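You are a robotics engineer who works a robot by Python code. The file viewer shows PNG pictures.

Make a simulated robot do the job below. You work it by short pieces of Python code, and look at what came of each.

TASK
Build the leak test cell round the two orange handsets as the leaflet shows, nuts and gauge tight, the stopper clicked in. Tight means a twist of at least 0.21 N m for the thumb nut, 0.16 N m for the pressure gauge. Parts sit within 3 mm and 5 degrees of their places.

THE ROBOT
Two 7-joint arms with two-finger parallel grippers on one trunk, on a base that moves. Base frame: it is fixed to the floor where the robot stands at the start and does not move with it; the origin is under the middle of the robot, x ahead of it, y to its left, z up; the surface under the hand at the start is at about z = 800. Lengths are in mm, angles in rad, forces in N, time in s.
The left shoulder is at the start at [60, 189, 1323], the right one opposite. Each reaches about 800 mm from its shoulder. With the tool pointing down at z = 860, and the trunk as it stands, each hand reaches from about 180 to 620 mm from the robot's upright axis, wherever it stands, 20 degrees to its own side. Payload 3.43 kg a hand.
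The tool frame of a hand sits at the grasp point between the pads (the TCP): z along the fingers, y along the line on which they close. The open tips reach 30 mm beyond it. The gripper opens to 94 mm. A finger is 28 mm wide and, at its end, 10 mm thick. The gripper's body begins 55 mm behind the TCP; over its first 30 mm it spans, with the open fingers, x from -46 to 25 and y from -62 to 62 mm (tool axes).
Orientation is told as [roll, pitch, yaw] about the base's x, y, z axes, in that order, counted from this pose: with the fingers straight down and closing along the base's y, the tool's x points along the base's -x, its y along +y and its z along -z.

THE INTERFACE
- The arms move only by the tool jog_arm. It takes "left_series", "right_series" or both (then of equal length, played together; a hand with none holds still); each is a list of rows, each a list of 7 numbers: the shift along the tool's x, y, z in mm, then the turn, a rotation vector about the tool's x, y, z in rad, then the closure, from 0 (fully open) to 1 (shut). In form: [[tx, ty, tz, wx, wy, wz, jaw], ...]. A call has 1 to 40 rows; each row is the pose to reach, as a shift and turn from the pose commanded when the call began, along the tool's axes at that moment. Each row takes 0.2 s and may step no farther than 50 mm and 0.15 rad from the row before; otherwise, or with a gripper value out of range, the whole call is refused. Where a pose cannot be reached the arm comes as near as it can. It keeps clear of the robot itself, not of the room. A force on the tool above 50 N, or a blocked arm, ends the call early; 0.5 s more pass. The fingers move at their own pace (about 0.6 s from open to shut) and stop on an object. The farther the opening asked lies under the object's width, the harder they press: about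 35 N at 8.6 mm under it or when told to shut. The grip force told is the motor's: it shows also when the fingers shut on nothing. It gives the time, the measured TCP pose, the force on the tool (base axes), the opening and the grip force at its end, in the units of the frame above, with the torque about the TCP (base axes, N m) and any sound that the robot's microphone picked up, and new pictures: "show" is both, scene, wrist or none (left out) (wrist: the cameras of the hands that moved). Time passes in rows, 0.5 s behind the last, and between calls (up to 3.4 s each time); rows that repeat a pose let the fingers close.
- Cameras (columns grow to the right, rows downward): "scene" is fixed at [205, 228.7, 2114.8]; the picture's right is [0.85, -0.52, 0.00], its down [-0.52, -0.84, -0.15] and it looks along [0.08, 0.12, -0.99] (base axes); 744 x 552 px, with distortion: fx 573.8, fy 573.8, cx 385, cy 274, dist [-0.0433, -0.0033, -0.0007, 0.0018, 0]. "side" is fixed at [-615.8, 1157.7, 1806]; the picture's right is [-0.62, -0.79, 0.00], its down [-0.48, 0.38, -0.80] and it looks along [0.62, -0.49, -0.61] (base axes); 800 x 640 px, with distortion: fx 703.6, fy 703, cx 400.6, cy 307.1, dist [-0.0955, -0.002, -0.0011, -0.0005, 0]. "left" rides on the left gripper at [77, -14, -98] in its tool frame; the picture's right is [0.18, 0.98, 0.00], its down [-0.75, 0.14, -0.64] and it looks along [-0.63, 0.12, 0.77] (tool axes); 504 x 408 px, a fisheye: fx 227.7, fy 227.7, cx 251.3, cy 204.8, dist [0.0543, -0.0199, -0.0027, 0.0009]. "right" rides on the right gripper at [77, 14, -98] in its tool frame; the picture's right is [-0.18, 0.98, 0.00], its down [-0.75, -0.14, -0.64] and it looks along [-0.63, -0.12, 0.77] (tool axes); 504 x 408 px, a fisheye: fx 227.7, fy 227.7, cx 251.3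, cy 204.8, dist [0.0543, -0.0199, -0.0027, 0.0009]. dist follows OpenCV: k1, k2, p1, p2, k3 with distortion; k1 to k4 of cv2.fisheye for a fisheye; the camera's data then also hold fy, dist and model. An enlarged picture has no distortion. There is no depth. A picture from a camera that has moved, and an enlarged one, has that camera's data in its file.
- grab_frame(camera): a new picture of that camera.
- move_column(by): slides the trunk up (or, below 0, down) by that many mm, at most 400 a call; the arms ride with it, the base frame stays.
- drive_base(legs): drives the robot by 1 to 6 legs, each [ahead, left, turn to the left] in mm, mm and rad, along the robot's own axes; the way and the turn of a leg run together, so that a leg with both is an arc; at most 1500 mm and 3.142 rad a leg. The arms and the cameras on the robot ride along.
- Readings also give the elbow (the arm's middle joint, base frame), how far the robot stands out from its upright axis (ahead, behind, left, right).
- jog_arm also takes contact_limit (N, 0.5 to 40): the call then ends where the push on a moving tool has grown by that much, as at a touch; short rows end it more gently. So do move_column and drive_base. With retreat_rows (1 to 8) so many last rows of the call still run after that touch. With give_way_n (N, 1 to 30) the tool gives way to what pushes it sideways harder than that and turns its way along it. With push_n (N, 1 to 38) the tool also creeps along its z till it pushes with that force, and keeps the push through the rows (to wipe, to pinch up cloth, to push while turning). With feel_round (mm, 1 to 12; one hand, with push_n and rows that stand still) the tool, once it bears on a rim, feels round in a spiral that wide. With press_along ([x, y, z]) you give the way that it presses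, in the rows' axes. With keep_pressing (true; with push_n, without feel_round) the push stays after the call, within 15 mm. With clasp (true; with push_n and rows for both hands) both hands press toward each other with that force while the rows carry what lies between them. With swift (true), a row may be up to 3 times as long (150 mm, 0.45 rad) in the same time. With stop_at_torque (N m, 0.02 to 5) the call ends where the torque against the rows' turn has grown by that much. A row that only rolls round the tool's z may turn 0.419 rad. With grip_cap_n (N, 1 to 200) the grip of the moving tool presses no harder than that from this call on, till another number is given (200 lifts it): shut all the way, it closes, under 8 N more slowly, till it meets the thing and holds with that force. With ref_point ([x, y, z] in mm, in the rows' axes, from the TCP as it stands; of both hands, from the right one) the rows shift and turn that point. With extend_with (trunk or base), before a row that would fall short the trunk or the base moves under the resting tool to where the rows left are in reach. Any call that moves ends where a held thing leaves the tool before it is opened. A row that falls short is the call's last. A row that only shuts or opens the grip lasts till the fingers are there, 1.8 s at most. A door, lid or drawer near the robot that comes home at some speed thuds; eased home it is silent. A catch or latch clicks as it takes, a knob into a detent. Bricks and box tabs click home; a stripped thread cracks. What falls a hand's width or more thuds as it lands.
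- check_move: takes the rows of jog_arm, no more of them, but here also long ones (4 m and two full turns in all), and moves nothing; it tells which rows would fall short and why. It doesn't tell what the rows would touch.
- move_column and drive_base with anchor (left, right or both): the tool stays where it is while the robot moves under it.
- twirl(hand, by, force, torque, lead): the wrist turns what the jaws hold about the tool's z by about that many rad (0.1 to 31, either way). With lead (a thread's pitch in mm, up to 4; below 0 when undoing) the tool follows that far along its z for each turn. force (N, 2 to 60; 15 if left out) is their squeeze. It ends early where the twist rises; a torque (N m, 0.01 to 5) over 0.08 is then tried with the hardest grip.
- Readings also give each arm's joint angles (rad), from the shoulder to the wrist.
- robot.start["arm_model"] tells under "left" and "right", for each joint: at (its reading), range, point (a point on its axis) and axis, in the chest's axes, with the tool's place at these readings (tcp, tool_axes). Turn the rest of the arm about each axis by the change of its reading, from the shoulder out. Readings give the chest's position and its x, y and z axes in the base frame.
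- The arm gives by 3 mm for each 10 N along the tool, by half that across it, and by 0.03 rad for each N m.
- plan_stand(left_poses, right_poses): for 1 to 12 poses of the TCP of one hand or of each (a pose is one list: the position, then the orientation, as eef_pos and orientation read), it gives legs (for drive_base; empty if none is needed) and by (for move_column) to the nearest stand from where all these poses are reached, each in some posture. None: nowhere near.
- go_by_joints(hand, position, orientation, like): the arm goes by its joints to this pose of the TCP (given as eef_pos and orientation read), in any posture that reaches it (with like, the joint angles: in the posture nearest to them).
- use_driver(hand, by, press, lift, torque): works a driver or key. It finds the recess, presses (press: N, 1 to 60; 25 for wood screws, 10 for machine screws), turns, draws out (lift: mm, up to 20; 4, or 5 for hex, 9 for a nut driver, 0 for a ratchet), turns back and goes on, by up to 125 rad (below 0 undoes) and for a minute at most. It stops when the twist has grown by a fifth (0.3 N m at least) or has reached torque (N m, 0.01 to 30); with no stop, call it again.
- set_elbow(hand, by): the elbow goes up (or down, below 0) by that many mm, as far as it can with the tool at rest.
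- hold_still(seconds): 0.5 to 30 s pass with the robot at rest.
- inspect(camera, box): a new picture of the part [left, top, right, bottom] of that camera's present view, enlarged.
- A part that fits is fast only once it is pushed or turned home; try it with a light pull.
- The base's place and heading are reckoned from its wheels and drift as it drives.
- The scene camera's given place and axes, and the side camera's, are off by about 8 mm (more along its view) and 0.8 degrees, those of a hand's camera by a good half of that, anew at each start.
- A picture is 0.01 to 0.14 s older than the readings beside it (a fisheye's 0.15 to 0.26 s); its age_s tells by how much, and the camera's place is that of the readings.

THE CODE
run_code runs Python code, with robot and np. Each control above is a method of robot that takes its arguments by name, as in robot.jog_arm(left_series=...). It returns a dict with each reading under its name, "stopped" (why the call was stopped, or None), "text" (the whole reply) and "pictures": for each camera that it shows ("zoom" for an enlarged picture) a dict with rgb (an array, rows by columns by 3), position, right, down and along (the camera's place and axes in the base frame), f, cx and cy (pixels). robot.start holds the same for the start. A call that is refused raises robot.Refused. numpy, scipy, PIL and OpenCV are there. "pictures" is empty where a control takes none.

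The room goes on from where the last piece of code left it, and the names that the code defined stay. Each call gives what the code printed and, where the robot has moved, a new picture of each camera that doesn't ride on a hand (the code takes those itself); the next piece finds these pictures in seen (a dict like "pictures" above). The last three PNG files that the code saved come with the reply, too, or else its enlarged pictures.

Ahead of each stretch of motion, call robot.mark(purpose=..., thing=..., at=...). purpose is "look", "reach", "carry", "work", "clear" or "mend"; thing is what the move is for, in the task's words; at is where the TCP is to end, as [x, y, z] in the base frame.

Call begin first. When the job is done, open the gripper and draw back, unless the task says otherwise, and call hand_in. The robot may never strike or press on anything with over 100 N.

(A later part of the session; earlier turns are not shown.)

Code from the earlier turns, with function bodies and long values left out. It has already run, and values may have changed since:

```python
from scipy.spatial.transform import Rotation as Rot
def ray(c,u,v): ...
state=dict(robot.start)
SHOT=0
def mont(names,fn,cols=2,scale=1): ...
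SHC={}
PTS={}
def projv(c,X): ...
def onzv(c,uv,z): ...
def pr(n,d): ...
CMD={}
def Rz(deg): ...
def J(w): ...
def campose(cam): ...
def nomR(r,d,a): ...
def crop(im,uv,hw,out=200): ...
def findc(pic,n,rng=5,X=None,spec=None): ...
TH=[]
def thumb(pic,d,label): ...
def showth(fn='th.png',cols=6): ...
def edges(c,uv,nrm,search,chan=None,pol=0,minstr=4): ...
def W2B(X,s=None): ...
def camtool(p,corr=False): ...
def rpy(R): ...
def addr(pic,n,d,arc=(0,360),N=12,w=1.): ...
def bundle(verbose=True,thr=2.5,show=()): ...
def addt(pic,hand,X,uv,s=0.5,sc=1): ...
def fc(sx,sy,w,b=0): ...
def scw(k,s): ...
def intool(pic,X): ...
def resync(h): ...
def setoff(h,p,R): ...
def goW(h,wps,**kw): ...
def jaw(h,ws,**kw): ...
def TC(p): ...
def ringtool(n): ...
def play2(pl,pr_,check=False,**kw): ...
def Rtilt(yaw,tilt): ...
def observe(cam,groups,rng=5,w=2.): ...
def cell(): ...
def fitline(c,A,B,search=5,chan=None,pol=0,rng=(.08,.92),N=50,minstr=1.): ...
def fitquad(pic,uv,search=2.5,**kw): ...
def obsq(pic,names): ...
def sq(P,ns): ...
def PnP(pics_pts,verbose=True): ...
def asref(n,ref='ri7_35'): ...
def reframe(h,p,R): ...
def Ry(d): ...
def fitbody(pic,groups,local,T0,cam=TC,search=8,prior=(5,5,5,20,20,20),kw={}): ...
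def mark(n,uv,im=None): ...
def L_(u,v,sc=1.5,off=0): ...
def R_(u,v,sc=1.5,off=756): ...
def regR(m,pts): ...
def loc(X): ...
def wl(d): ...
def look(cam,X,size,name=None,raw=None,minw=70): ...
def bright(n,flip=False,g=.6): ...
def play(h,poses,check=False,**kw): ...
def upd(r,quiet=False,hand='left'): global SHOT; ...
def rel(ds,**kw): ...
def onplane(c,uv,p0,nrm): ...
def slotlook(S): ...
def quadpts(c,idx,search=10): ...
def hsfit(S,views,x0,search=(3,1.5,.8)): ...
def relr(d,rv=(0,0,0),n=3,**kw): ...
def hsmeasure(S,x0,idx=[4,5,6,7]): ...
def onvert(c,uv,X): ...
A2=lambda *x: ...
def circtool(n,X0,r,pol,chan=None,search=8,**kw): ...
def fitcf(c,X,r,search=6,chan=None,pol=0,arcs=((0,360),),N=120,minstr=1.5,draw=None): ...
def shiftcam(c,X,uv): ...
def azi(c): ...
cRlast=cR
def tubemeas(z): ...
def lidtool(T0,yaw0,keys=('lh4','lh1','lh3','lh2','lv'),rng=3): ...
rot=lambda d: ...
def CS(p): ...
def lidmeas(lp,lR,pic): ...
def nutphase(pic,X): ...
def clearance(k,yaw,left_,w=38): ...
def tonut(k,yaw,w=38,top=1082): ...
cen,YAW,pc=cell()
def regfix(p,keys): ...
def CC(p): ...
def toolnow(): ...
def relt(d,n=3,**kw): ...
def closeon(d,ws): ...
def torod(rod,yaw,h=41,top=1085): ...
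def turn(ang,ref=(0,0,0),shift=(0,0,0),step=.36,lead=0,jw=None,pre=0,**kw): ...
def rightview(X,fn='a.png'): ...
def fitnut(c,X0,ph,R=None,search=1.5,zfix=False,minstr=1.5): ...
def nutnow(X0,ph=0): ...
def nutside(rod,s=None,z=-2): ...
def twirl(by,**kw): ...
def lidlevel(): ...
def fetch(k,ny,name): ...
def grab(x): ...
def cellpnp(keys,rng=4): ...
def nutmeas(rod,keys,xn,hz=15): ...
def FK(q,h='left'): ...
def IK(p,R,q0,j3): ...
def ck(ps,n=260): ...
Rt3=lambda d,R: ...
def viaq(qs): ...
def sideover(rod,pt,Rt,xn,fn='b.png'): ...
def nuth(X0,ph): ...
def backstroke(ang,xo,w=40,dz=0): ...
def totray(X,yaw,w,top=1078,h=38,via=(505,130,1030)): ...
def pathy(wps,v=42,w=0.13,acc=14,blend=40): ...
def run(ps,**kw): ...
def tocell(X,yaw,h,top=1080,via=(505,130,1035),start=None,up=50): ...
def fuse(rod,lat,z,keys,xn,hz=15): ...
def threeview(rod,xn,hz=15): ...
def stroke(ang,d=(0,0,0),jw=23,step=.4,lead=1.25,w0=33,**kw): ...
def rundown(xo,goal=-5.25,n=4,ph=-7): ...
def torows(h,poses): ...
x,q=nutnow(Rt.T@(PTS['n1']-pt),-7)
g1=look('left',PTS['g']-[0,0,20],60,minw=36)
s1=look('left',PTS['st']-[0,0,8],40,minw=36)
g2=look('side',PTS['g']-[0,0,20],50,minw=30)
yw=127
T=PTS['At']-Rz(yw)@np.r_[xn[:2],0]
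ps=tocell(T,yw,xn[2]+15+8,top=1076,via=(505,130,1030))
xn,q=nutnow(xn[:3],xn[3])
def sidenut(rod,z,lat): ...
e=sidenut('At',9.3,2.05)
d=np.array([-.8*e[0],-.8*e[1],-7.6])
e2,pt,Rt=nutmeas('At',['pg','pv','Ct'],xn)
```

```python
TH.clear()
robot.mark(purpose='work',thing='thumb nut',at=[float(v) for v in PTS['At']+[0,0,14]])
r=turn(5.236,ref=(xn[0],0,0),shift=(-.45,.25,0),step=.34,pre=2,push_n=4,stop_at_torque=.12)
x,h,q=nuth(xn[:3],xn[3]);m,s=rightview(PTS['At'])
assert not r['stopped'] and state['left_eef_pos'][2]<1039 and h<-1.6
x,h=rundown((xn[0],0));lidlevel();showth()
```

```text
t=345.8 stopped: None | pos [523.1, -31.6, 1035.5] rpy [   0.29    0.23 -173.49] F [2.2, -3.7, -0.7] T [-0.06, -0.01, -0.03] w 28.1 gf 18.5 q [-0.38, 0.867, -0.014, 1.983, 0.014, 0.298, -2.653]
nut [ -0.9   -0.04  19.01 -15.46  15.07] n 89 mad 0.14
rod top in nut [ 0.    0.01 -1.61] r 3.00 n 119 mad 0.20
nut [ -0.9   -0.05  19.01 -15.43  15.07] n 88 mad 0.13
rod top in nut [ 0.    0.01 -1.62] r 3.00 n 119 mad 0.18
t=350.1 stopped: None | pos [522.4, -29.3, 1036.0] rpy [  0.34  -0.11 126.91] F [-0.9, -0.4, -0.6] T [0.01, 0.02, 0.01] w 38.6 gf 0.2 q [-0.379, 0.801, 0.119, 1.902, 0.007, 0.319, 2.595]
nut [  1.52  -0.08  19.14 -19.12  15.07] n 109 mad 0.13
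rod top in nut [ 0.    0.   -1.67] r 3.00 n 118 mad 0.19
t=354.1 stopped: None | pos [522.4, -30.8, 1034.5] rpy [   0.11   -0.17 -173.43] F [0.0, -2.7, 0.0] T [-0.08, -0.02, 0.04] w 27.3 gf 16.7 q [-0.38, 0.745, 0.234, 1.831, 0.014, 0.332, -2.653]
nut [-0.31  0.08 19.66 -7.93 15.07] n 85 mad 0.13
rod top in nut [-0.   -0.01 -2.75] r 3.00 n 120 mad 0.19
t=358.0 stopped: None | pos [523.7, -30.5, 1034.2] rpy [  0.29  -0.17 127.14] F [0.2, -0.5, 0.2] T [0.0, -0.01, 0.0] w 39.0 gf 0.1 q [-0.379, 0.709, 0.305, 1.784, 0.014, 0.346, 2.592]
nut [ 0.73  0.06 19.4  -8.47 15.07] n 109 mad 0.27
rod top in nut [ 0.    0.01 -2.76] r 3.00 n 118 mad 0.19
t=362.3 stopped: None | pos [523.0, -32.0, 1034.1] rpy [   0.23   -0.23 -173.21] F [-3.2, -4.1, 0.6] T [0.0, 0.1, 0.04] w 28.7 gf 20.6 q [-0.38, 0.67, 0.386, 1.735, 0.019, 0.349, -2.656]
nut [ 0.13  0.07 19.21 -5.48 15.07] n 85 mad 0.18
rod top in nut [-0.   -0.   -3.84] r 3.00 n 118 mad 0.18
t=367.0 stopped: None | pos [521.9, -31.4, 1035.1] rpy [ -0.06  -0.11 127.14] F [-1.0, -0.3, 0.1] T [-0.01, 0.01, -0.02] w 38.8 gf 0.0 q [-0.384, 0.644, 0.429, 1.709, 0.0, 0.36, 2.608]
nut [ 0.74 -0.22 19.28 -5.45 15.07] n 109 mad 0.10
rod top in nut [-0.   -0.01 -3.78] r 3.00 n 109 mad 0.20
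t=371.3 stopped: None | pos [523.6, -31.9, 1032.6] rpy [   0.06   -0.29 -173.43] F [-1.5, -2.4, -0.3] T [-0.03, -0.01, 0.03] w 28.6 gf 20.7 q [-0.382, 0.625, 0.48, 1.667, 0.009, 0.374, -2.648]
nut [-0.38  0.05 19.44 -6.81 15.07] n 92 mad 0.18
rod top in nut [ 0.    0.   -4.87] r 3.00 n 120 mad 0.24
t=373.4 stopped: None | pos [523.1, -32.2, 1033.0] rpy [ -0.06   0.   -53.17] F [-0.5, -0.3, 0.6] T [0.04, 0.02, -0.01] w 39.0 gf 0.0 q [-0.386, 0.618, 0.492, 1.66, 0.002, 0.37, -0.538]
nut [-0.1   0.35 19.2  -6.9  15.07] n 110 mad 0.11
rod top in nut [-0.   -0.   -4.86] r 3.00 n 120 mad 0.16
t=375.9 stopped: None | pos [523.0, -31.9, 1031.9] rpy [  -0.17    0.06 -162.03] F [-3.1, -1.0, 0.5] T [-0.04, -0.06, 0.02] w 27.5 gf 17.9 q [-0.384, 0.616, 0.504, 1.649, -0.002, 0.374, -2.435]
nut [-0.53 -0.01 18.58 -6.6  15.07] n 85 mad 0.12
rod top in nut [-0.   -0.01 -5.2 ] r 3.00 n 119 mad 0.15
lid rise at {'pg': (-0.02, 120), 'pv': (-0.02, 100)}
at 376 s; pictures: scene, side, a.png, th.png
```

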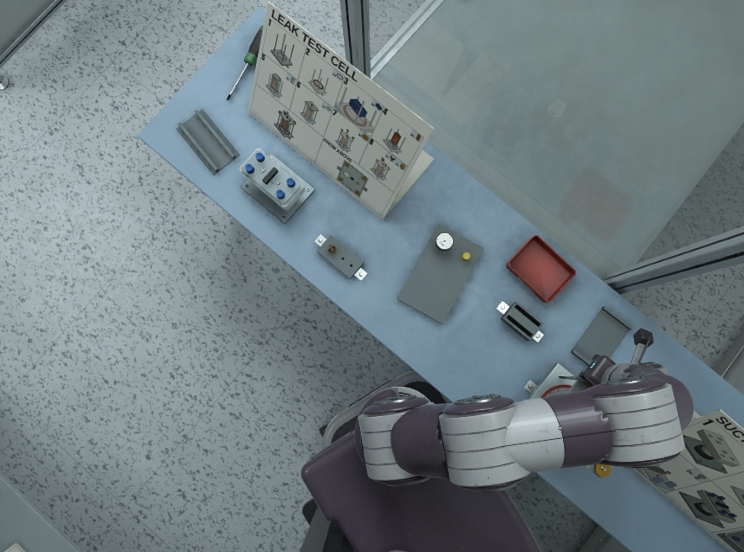

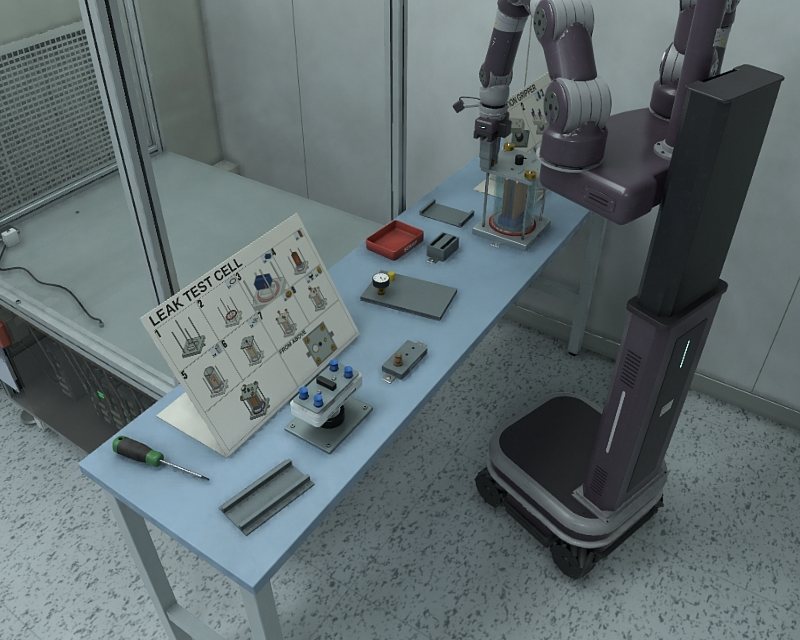

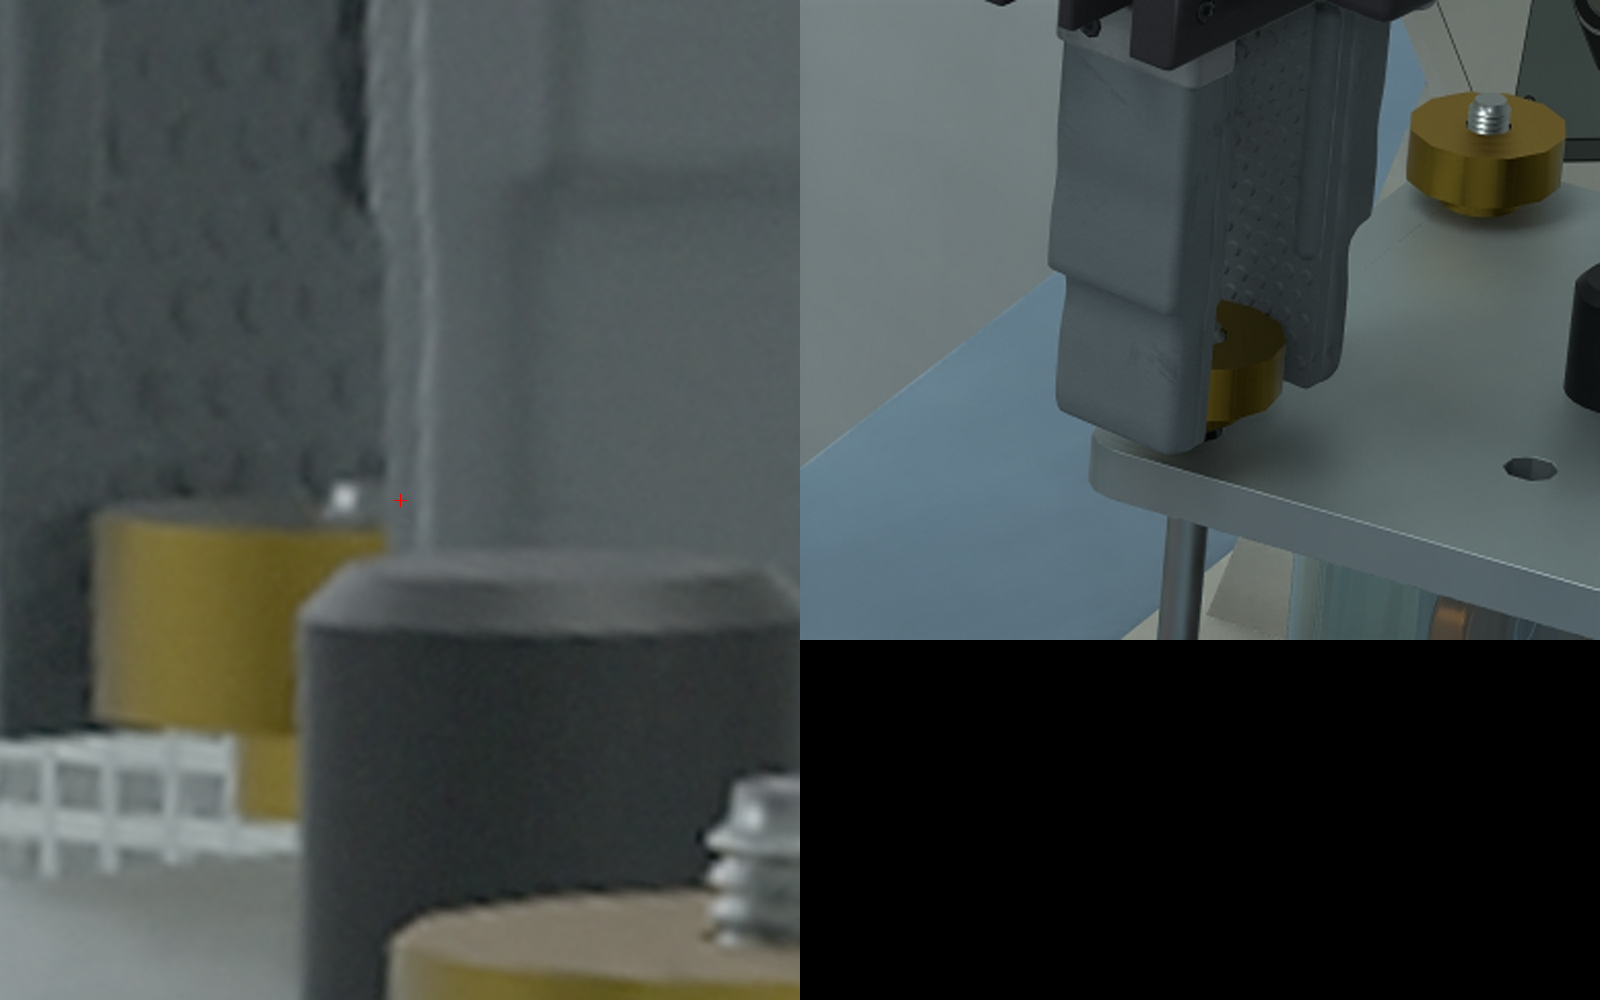

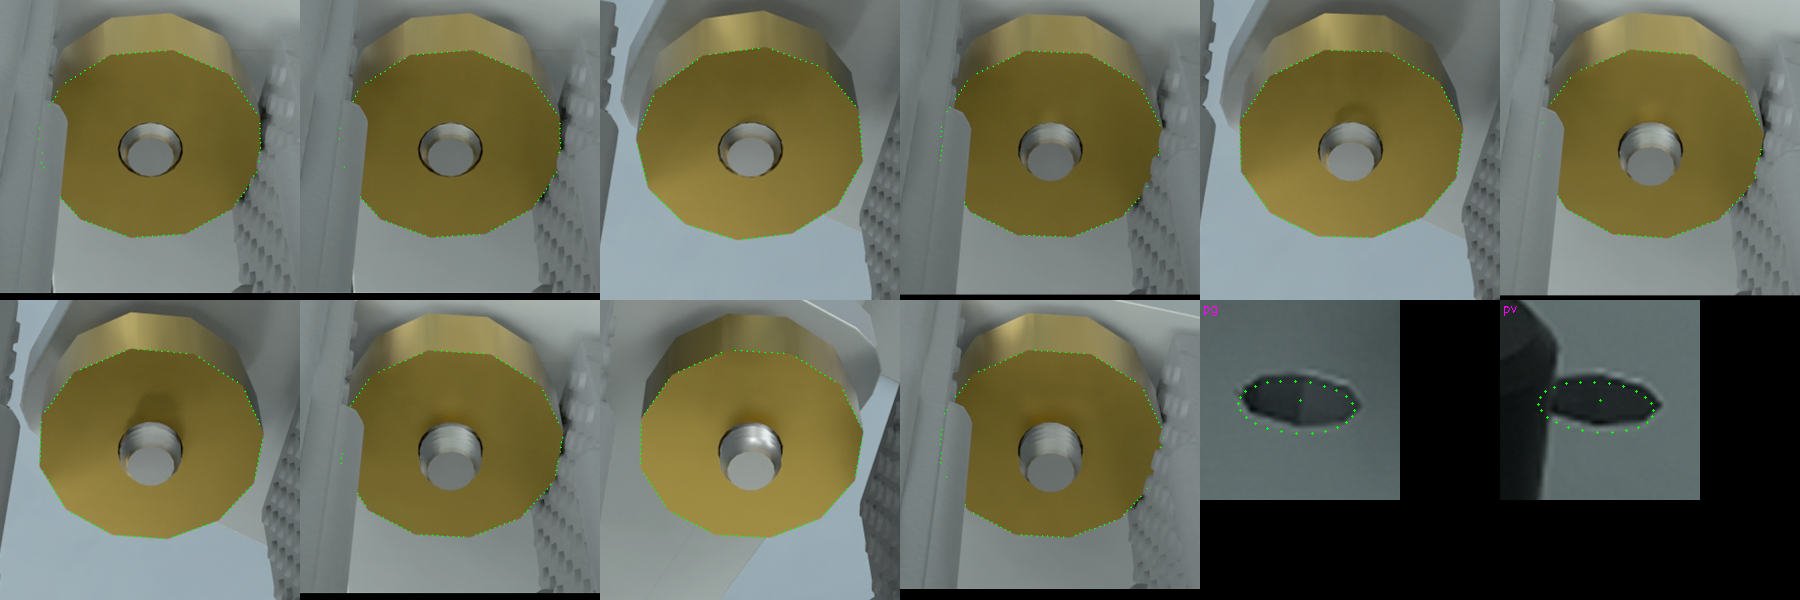

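```python
TH.clear()
robot.mark(purpose='work',thing='thumb nut',at=[float(v) for v in CMD['left'][0]])
backstroke(np.radians(240),(0,0),w=39)
x,h,q=nuth([0,0,18.7],-7);assert np.hypot(x[0],x[1])<2.2
r=stroke(4.2,(.55*x[0],.55*x[1],0),jw=19,step=.14,stop_at_torque=.16)
print([l for l in r['text'].split('\n') if l.split(':')[0] not in robot.start])
x,h,q=nuth([0,0,18.7],-7);lidlevel();showth();m,s=rightview(PTS['Dt'])
```

```text
t=379.4 stopped: None | pos [524.3, -32.0, 1032.1] rpy [-0.06  0.17 78.32] F [-0.4, -0.5, -0.6] T [0.0, -0.01, -0.05] w 39.2 gf 0.0 q [-0.38, 0.599, 0.525, 1.642, 0.01, 0.37, 1.744]
nut [ 1.13  1.05 19.24 -6.24 15.07] n 108 mad 0.15
rod top in nut [-0.   -0.01 -5.08] r 3.00 n 120 mad 0.13
t=383.9 stopped: stopped in row 16 (left hand): the torque grew by the amount asked; the commanded pose is now the measured one | pos [522.1, -32.5, 1032.7] rpy [  0.     0.23 -22.35] F [-0.3, 2.3, -0.2] T [-0.05, -0.04, -0.11] w 26.9 gf 34.3 q [-0.386, 0.595, 0.534, 1.635, 0.0, 0.377, 0.005]
["left joints allow a turn about the tool's z of: [2.967, -2.967]", 'stopped in row 16 (left hand): the torque grew by the amount asked; the commanded pose is now the measured one']
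nut [ -1.44  -0.01  19.47 -21.56  15.07] n 87 mad 0.13
rod top in nut [ 0.    0.01 -5.48] r 3.00 n 116 mad 0.16
lid rise at {'pg': (-0.05, 120), 'pv': (0.0, 102)}
at 384 s; pictures: scene, side, th.png, a.png
```

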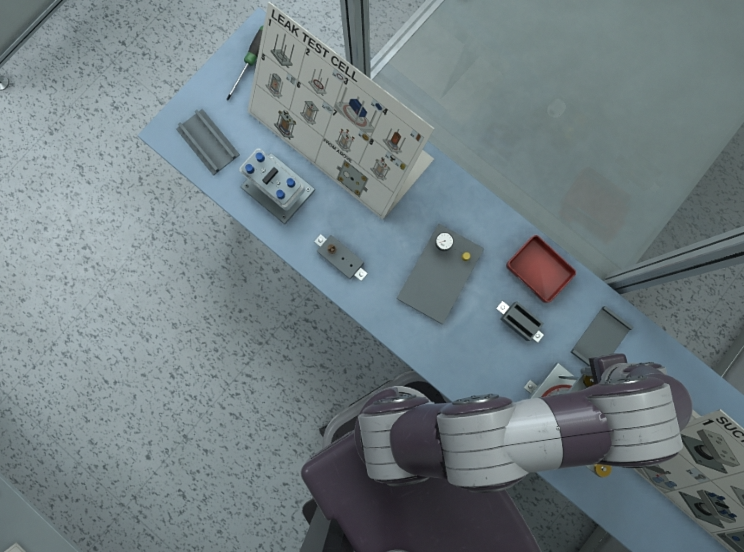

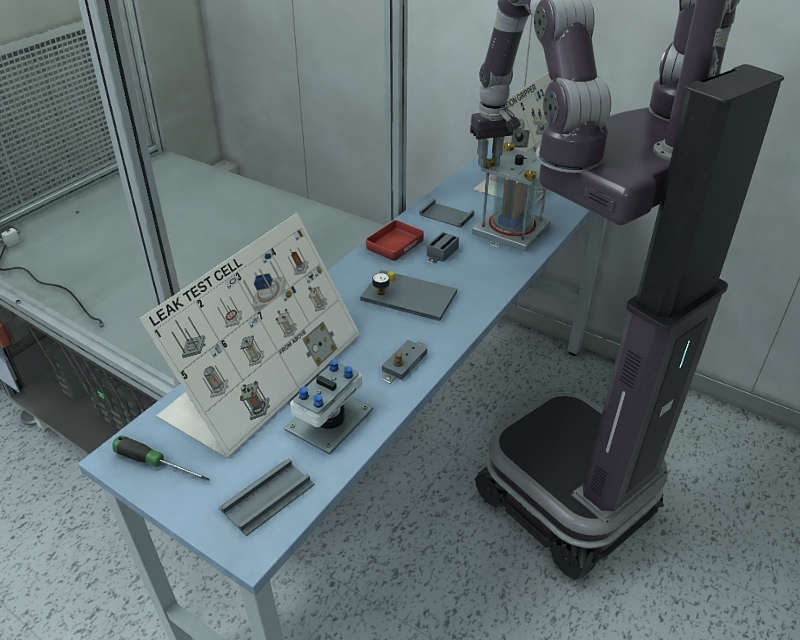

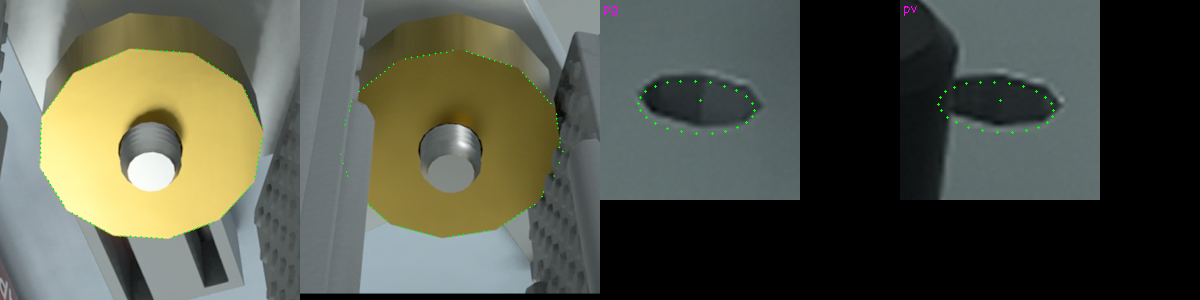

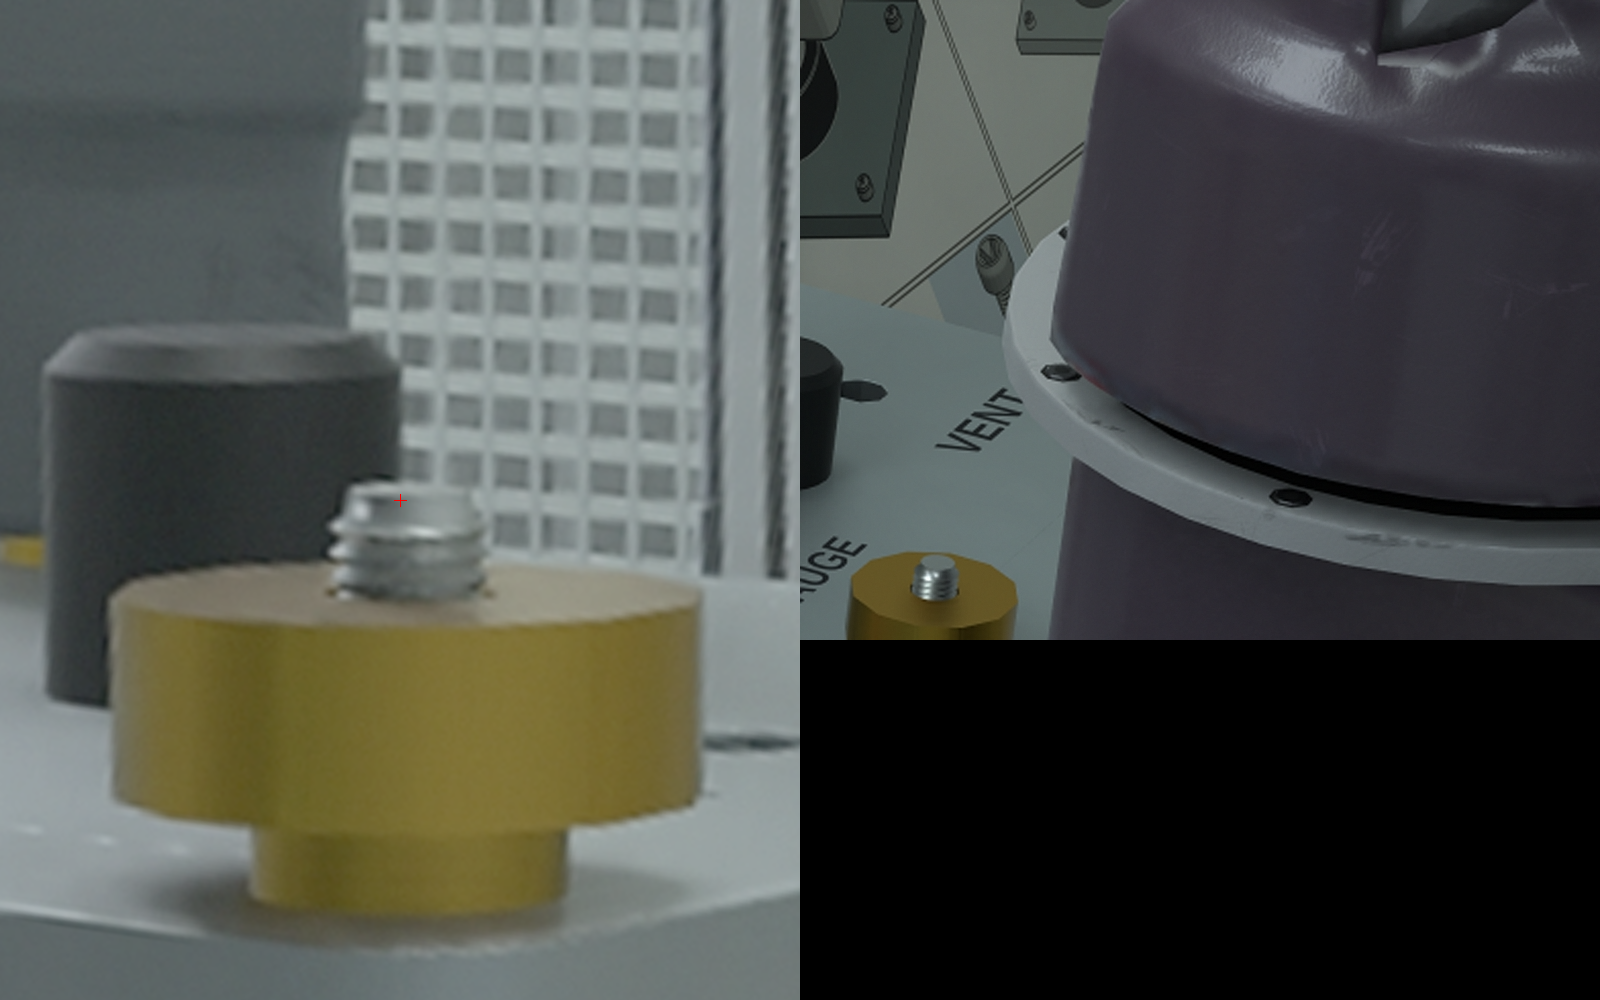

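```python
TH.clear()
def nphase(x):
    pt,Rt=toolnow();return (rpy(Rt)[2]-x[3])%30
def ex(r): print([l for l in r['text'].split('\n') if l.split(':')[0] not in robot.start])
print('phase',nphase(x));nutside('At',z=-5.5)
r=turn(.12,step=.025,stop_at_torque=.42);ex(r)
x,h,q=nuth([0,0,18.7],-7);print('phase',nphase(x));nutside('At',z=-5.5);showth()
```

```text
phase 29.66998374253503
nut [ 523.4   -29.14 1013.03    0.55   15.08] n 65 mad 0.24
nut top vs rod top [ 0.07  0.07 -5.62] phase 0.5480690784631167
t=386.1 stopped: None | pos [522.1, -32.3, 1032.6] rpy [  0.     0.   -28.25] F [0.2, 1.3, 0.5] T [0.05, 0.11, 0.21] w 26.9 gf 34.3 q [-0.386, 0.593, 0.536, 1.637, 0.0, 0.374, -0.103]
["left joints allow a turn about the tool's z of: [2.793, -2.967]"]
nut [ -1.32  -0.03  19.32 -21.82  15.07] n 85 mad 0.11
rod top in nut [ 0.    0.02 -5.44] r 3.00 n 120 mad 0.20
phase 23.831342886704334
nut [ 523.29  -29.15 1013.03   -6.04   15.02] n 74 mad 0.17
nut top vs rod top [ 0.01  0.01 -5.65] phase 23.95869825019119
at 386 s; pictures: scene, side, th.png
```

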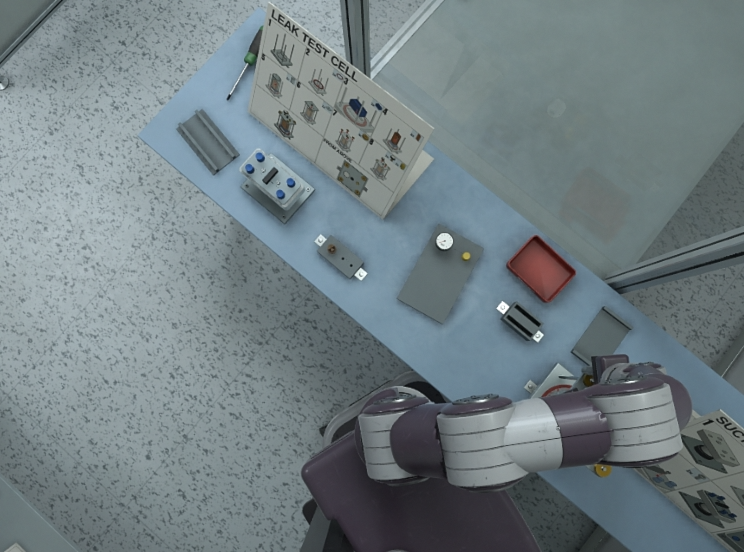

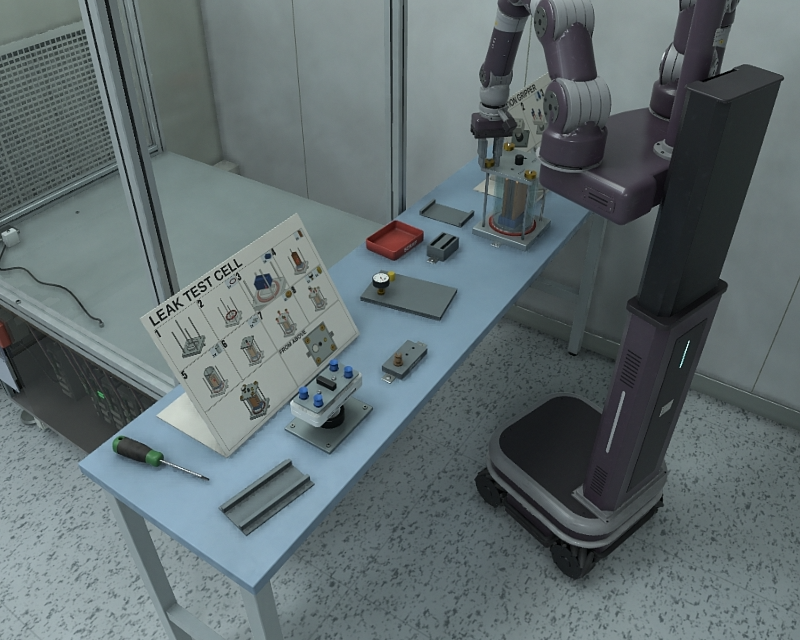

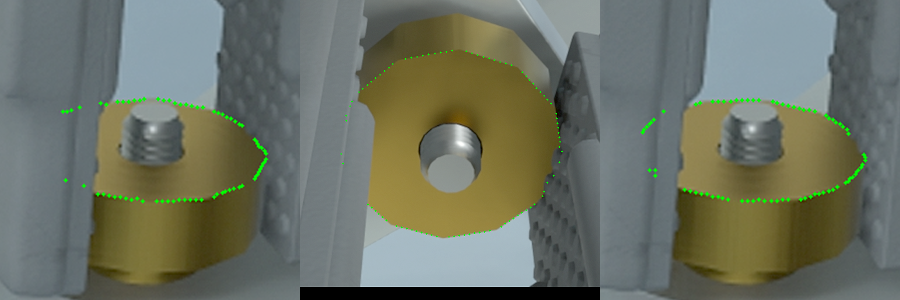

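```python
TH.clear()
r=turn(.3,step=.03,stop_at_torque=.11);ex(r)
x,h,q=nuth([0,0,18.7],-7);print('phase',nphase(x));nutside('At',z=-5.5);lidlevel();showth()
```

```text
t=388.1 stopped: stopped in row 7 (left hand): the torque grew by the amount asked; the commanded pose is now the measured one | pos [522.4, -32.3, 1032.6] rpy [  0.     0.23 -37.3 ] F [-0.7, 1.9, -0.1] T [-0.11, -0.1, -0.07] w 26.9 gf 33.8 q [-0.386, 0.595, 0.534, 1.634, -0.003, 0.38, -0.257]
["left joints allow a turn about the tool's z of: [2.618, -3.142]", 'stopped in row 7 (left hand): the torque grew by the amount asked; the commanded pose is now the measured one']
nut [ -1.3   -0.02  19.38 -22.56  15.07] n 85 mad 0.17
rod top in nut [ 0.    0.01 -5.49] r 3.00 n 120 mad 0.16
phase 15.674526996181207
nut [ 523.44  -28.97 1013.03  -13.95   15.18] n 80 mad 0.37
nut top vs rod top [ 0.18  0.17 -5.66] phase 16.05395100497114
lid rise at {'pg': (-0.07, 120), 'pv': (0.01, 102)}
at 388 s; pictures: scene, side, th.png
```

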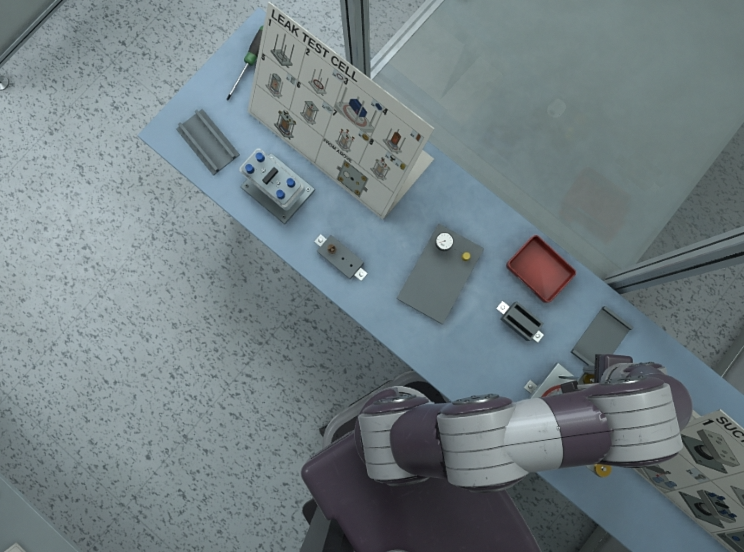

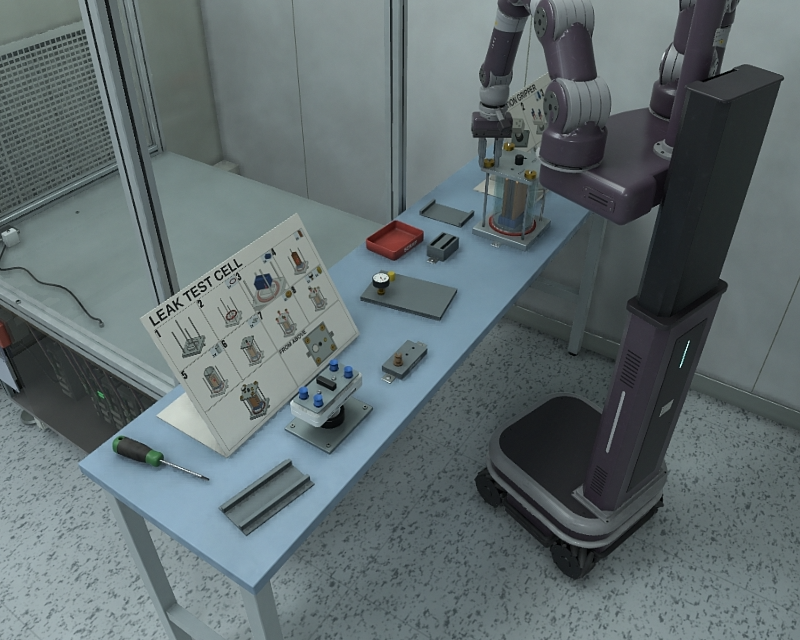

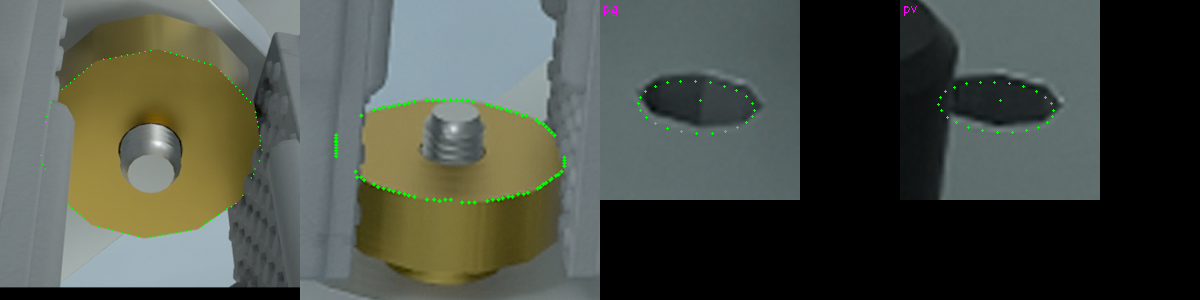

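```python
TH.clear()
r=turn(.055,step=.03,stop_at_torque=.65);ex(r)
x,h,q=nuth([0,0,18.7],-7);print('phase',nphase(x))
PH={}
for k in ('Bt','Ct'): PH[k]=nutside(k,z=-5.3)
d=fitnut(CC(look('scene',PTS['Dt'],44,minw=30)),PTS['Dt']-[0,0,5.3],0,zfix=True);PH['Dt']=(d[:3]-PTS['Dt'],d[3]%30);print(PH);showth()
```

```text
t=389.0 stopped: None | pos [522.4, -32.3, 1032.6] rpy [ -0.06   0.4  -39.13] F [0.2, 1.9, 0.0] T [0.0, -0.03, 0.38] w 26.9 gf 33.8 q [-0.386, 0.597, 0.532, 1.632, -0.005, 0.384, -0.288]
["left joints allow a turn about the tool's z of: [2.618, -3.316]"]
nut [-1.18 -0.04 19.24  7.23 15.07] n 85 mad 0.14
rod top in nut [ 0.    0.01 -5.47] r 3.00 n 120 mad 0.15
phase 13.921883886743053
nut [ 559.71 -139.6  1013.19  -15.34   15.05] n 105 mad 0.15
nut top vs rod top [-0.1  -0.09 -5.32] phase 14.657628052425483
nut [ 413.26  -65.69 1013.22  -12.78   15.02] n 100 mad 0.11
nut top vs rod top [-0.04 -0.04 -5.34] phase 17.22099580392181
nut [ 449.93 -175.99 1013.22   -9.92   14.98] n 83 mad 0.14
{'Bt': (array([-0.1 , -0.09, -5.32]), np.float64(14.657628052425483)), 'Ct': (array([-0.04, -0.04, -5.34]), np.float64(17.22099580392181)), 'Dt': (array([ 0.25, -0.1 , -5.3 ]), np.float64(20.078655354039114))}
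at 389 s; pictures: scene, side, th.png
```

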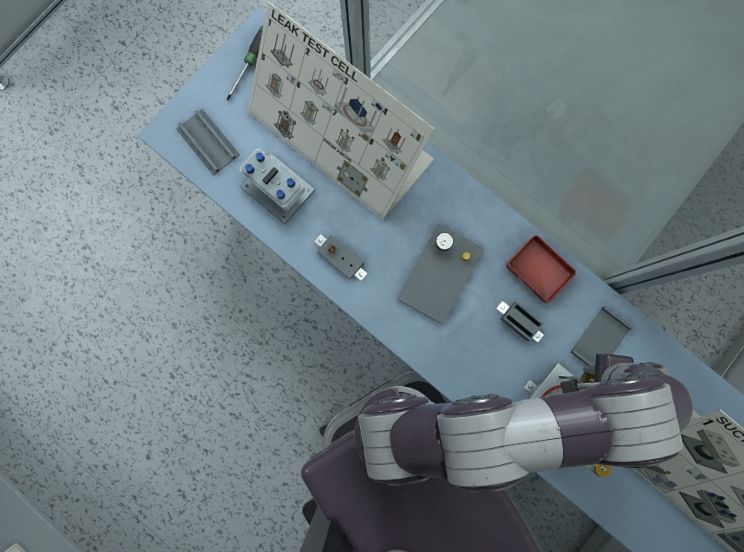

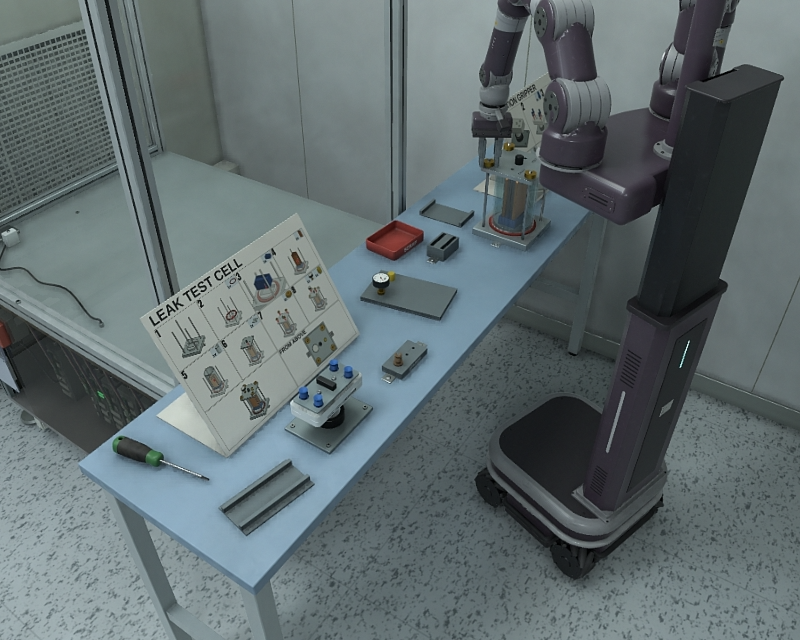

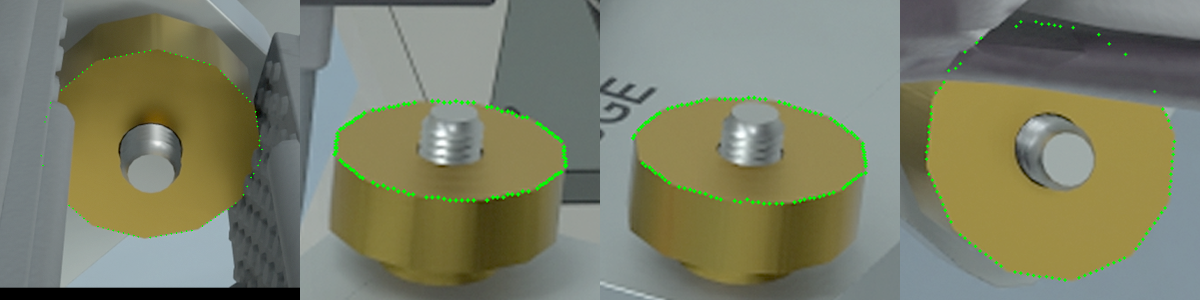

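```python
def hop(frm,x,to,yaw,w=41,top=1066):
    pt,Rt=toolnow();reframe('left',PTS[frm]-[0,0,5.5]-Rt@x[:3],Rt);c0=CMD['left'][0].copy();q=state['left_joint angles']
    y0=rpy(Rt)[2];yu=np.degrees(q[0]+q[4]+q[6]);yu=y0+360*np.round((yu-y0)/360);dy=yaw-yu;X=PTS[to]+[0,0,-5.3+20.2]
    robot.mark(purpose='reach',thing='thumb nut',at=[float(v) for v in X])
    j0=CMD['left'][2];CMD['left'][2]=J(w)
    ps=[(c0,Rt,J(w))]+pathy([([c0[0],c0[1],top],y0),([X[0],X[1],top],y0+dy),(X,y0+dy)],blend=[14,14],acc=12)
    r=run(ps);return nuth([0,0,20],-7)
def tighten(x,goal=.30):
    assert np.hypot(x[0],x[1])<4 and 16.5<x[2]<24
    robot.mark(purpose='work',thing='thumb nut',at=[float(v) for v in CMD['left'][0]])
    r=stroke(2.6,(.7*x[0],.7*x[1],min(0,x[2]-19) if x[2]<19 else .7*(x[2]-19)),jw=19,step=.08,stop_at_torque=goal-.04,w0=36);ex(r)
    assert r['stopped']
    for i in range(3):
        r=turn(.08,step=.04,stop_at_torque=.65);ex(r)
        if state['left_ft_torque'][2]>goal or r['stopped']: break
    x,h,q=nuth([0,0,19],-7);print('phase',nphase(x),'twist',state['left_ft_torque'][2]);return x
TH.clear();x,h,q=hop('At',x,'Dt',-17);x=tighten(x);nutside('At',z=-5.5);lidlevel();showth()
```

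```text
10 rows every row is in reach
t=391.9 stopped: None | pos [447.0, -176.9, 1034.6] rpy [ -0.11   0.11 -17.99] F [0.2, 0.4, 0.2] T [0.0, 0.02, 0.03] w 41.0 gf 0.0 q [-0.805, 0.639, 0.503, 1.562, 0.009, 0.436, 0.487]
["left joints allow a turn about the tool's z of: [3.491, -2.443]"]
nut [-2.8  -0.02 21.57 -7.54 15.07] n 109 mad 0.12
rod top in nut [-0.   -0.01 -5.22] r 3.00 n 120 mad 0.14
t=397.1 stopped: stopped in row 14 (left hand): the torque grew by the amount asked; the commanded pose is now the measured one | pos [448.7, -176.2, 1034.1] rpy [  0.     0.11 -66.52] F [2.3, 2.9, -0.4] T [-0.02, 0.04, -0.12] w 27.3 gf 28.6 q [-0.803, 0.642, 0.506, 1.553, -0.002, 0.44, -0.349]
["left joints allow a turn about the tool's z of: [2.618, -3.316]", 'stopped in row 14 (left hand): the torque grew by the amount asked; the commanded pose is now the measured one']
t=398.0 stopped: None | pos [448.8, -176.2, 1034.1] rpy [  0.06   0.23 -70.13] F [0.9, 2.1, -0.5] T [0.03, -0.04, 0.28] w 27.3 gf 28.4 q [-0.805, 0.642, 0.506, 1.552, -0.003, 0.442, -0.41]
["left joints allow a turn about the tool's z of: [2.443, -3.316]"]
t=398.8 stopped: None | pos [448.8, -176.3, 1034.1] rpy [  0.11   0.4  -74.66] F [1.9, 0.9, 0.9] T [-0.03, -0.05, 0.33] w 27.3 gf 28.7 q [-0.805, 0.642, 0.506, 1.552, -0.007, 0.443, -0.487]
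["left joints allow a turn about the tool's z of: [2.443, -3.491]"]
nut [-0.99 -0.02 20.4  -7.79 15.07] n 83 mad 0.10
rod top in nut [ 0.01  0.03 -5.38] r 3.00 n 120 mad 0.16
phase 23.500403866396113 twist 0.33
nut [ 523.28  -29.14 1013.03  -16.05   14.99] n 106 mad 0.12
nut top vs rod top [ 0.01  0.01 -5.66] phase 13.948820372400025
lid rise at {'pg': (-0.09, 120), 'pv': (-0.1, 100)}
at 399 s; pictures: scene, side, th.png
```

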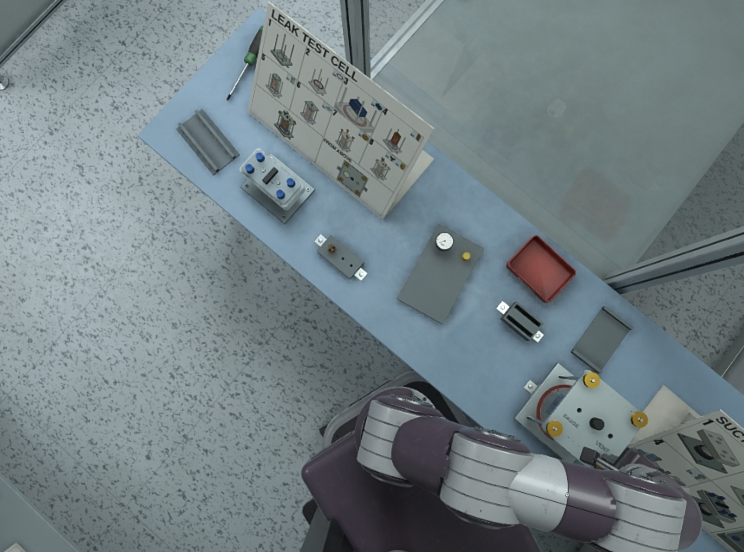

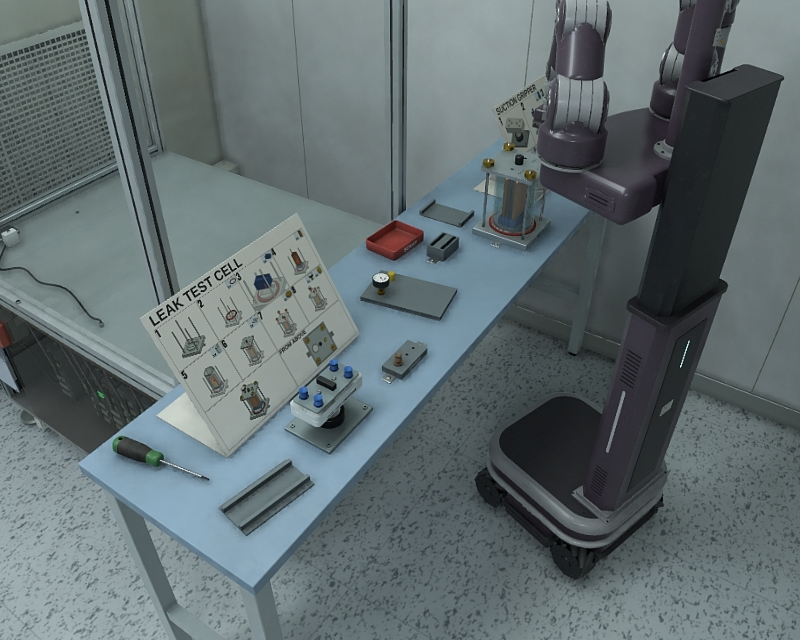

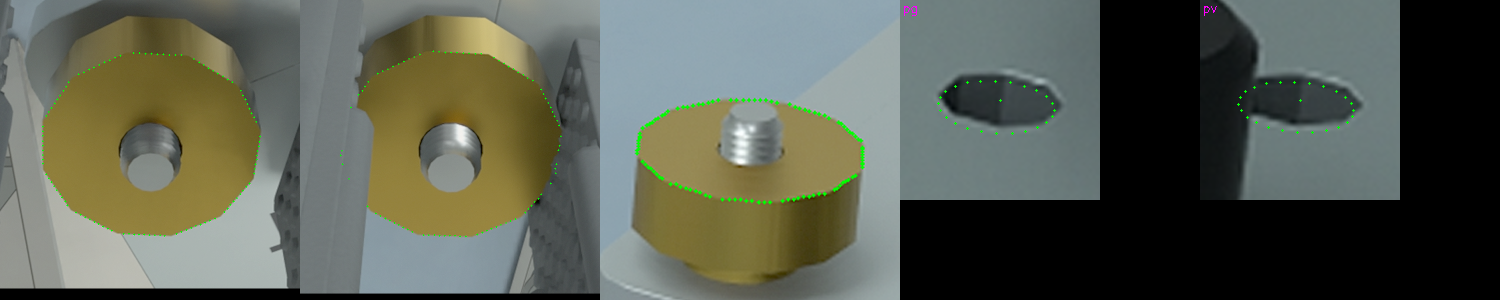

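```python
TH.clear();x,h,q=hop('Dt',x,'Bt',-22.3);x=tighten(x)
x,h,q=hop('Bt',x,'Ct',-19.8);x=tighten(x)
nutside('At',z=-5.5);nutside('Bt',z=-5.5);showth()
```

```text
13 rows every row is in reach
t=401.9 stopped: None | pos [561.6, -145.0, 1034.0] rpy [ -0.23   0.17 -23.32] F [0.0, -0.3, -0.6] T [0.0, 0.02, 0.01] w 41.2 gf 0.1 q [-0.576, 0.833, 0.386, 1.293, 0.009, 0.63, 0.169]
["left joints allow a turn about the tool's z of: [3.142, -2.793]"]
nut [ 1.57  1.02 23.35 -8.15 15.07] n 110 mad 0.21
rod top in nut [-0.   -0.01 -5.32] r 3.00 n 118 mad 0.19
t=406.3 stopped: stopped in row 17 (left hand): the torque grew by the amount asked; the commanded pose is now the measured one | pos [559.2, -142.8, 1032.5] rpy [ -0.17   0.17 -83.37] F [-0.5, -1.2, 0.0] T [-0.01, 0.03, -0.05] w 27.1 gf 27.9 q [-0.578, 0.833, 0.394, 1.292, 0.003, 0.627, -0.874]
["left joints allow a turn about the tool's z of: [2.094, -3.84]", 'stopped in row 17 (left hand): the torque grew by the amount asked; the commanded pose is now the measured one']
t=407.2 stopped: None | pos [559.1, -142.8, 1032.5] rpy [ -0.29   0.06 -86.75] F [-1.8, -1.3, -0.2] T [-0.07, -0.06, 0.35] w 27.1 gf 27.9 q [-0.578, 0.833, 0.394, 1.29, 0.003, 0.628, -0.935]
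["left joints allow a turn about the tool's z of: [1.92, -3.84]"]
nut [  1.38  -0.06  18.35 -22.83  15.07] n 85 mad 0.26
rod top in nut [-0.   -0.   -5.43] r 3.00 n 120 mad 0.16
phase 26.345855137379388 twist 0.35
15 rows every row is in reach
t=410.8 stopped: None | pos [413.8, -64.4, 1031.1] rpy [  0.    -0.17 -20.91] F [0.3, -0.3, 0.8] T [0.01, 0.0, 0.01] w 41.3 gf 0.0 q [-0.627, 0.394, 0.7, 1.874, 0.0, 0.169, 0.269]
["left joints allow a turn about the tool's z of: [3.316, -2.618]"]
nut [-0.68 -2.92 20.24 -7.51 15.07] n 110 mad 0.07
rod top in nut [ 0.    0.01 -5.42] r 3.00 n 120 mad 0.17
t=413.8 stopped: stopped in row 10 (left hand): the torque grew by the amount asked; the commanded pose is now the measured one | pos [413.5, -67.6, 1032.5] rpy [  0.    -0.17 -49.27] F [-0.4, 0.3, 0.6] T [0.02, -0.01, -0.12] w 28.6 gf 33.7 q [-0.634, 0.4, 0.696, 1.868, 0.009, 0.175, -0.229]
["left joints allow a turn about the tool's z of: [2.793, -3.142]", 'stopped in row 10 (left hand): the torque grew by the amount asked; the commanded pose is now the measured one']
t=414.6 stopped: None | pos [413.5, -67.7, 1032.5] rpy [  0.06  -0.06 -52.88] F [-2.3, -1.2, 0.2] T [-0.03, -0.01, 0.32] w 28.6 gf 33.3 q [-0.634, 0.4, 0.696, 1.868, 0.005, 0.178, -0.29]
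["left joints allow a turn about the tool's z of: [2.618, -3.316]"]
nut [-0.21 -0.   18.37 -7.96 15.07] n 91 mad 0.14
rod top in nut [ 0.    0.   -5.47] r 3.00 n 120 mad 0.16
phase 15.385766324481125 twist 0.32
nut [ 523.28  -29.14 1013.03  -16.04   14.99] n 106 mad 0.12
nut top vs rod top [ 0.01  0.01 -5.66] phase 13.958191904040874
nut [ 559.81 -139.71 1012.99   -3.33   15.04] n 85 mad 0.14
nut top vs rod top [-0.1  -0.09 -5.45] phase 26.67326025736913
at 415 s; pictures: scene, side, th.png
```

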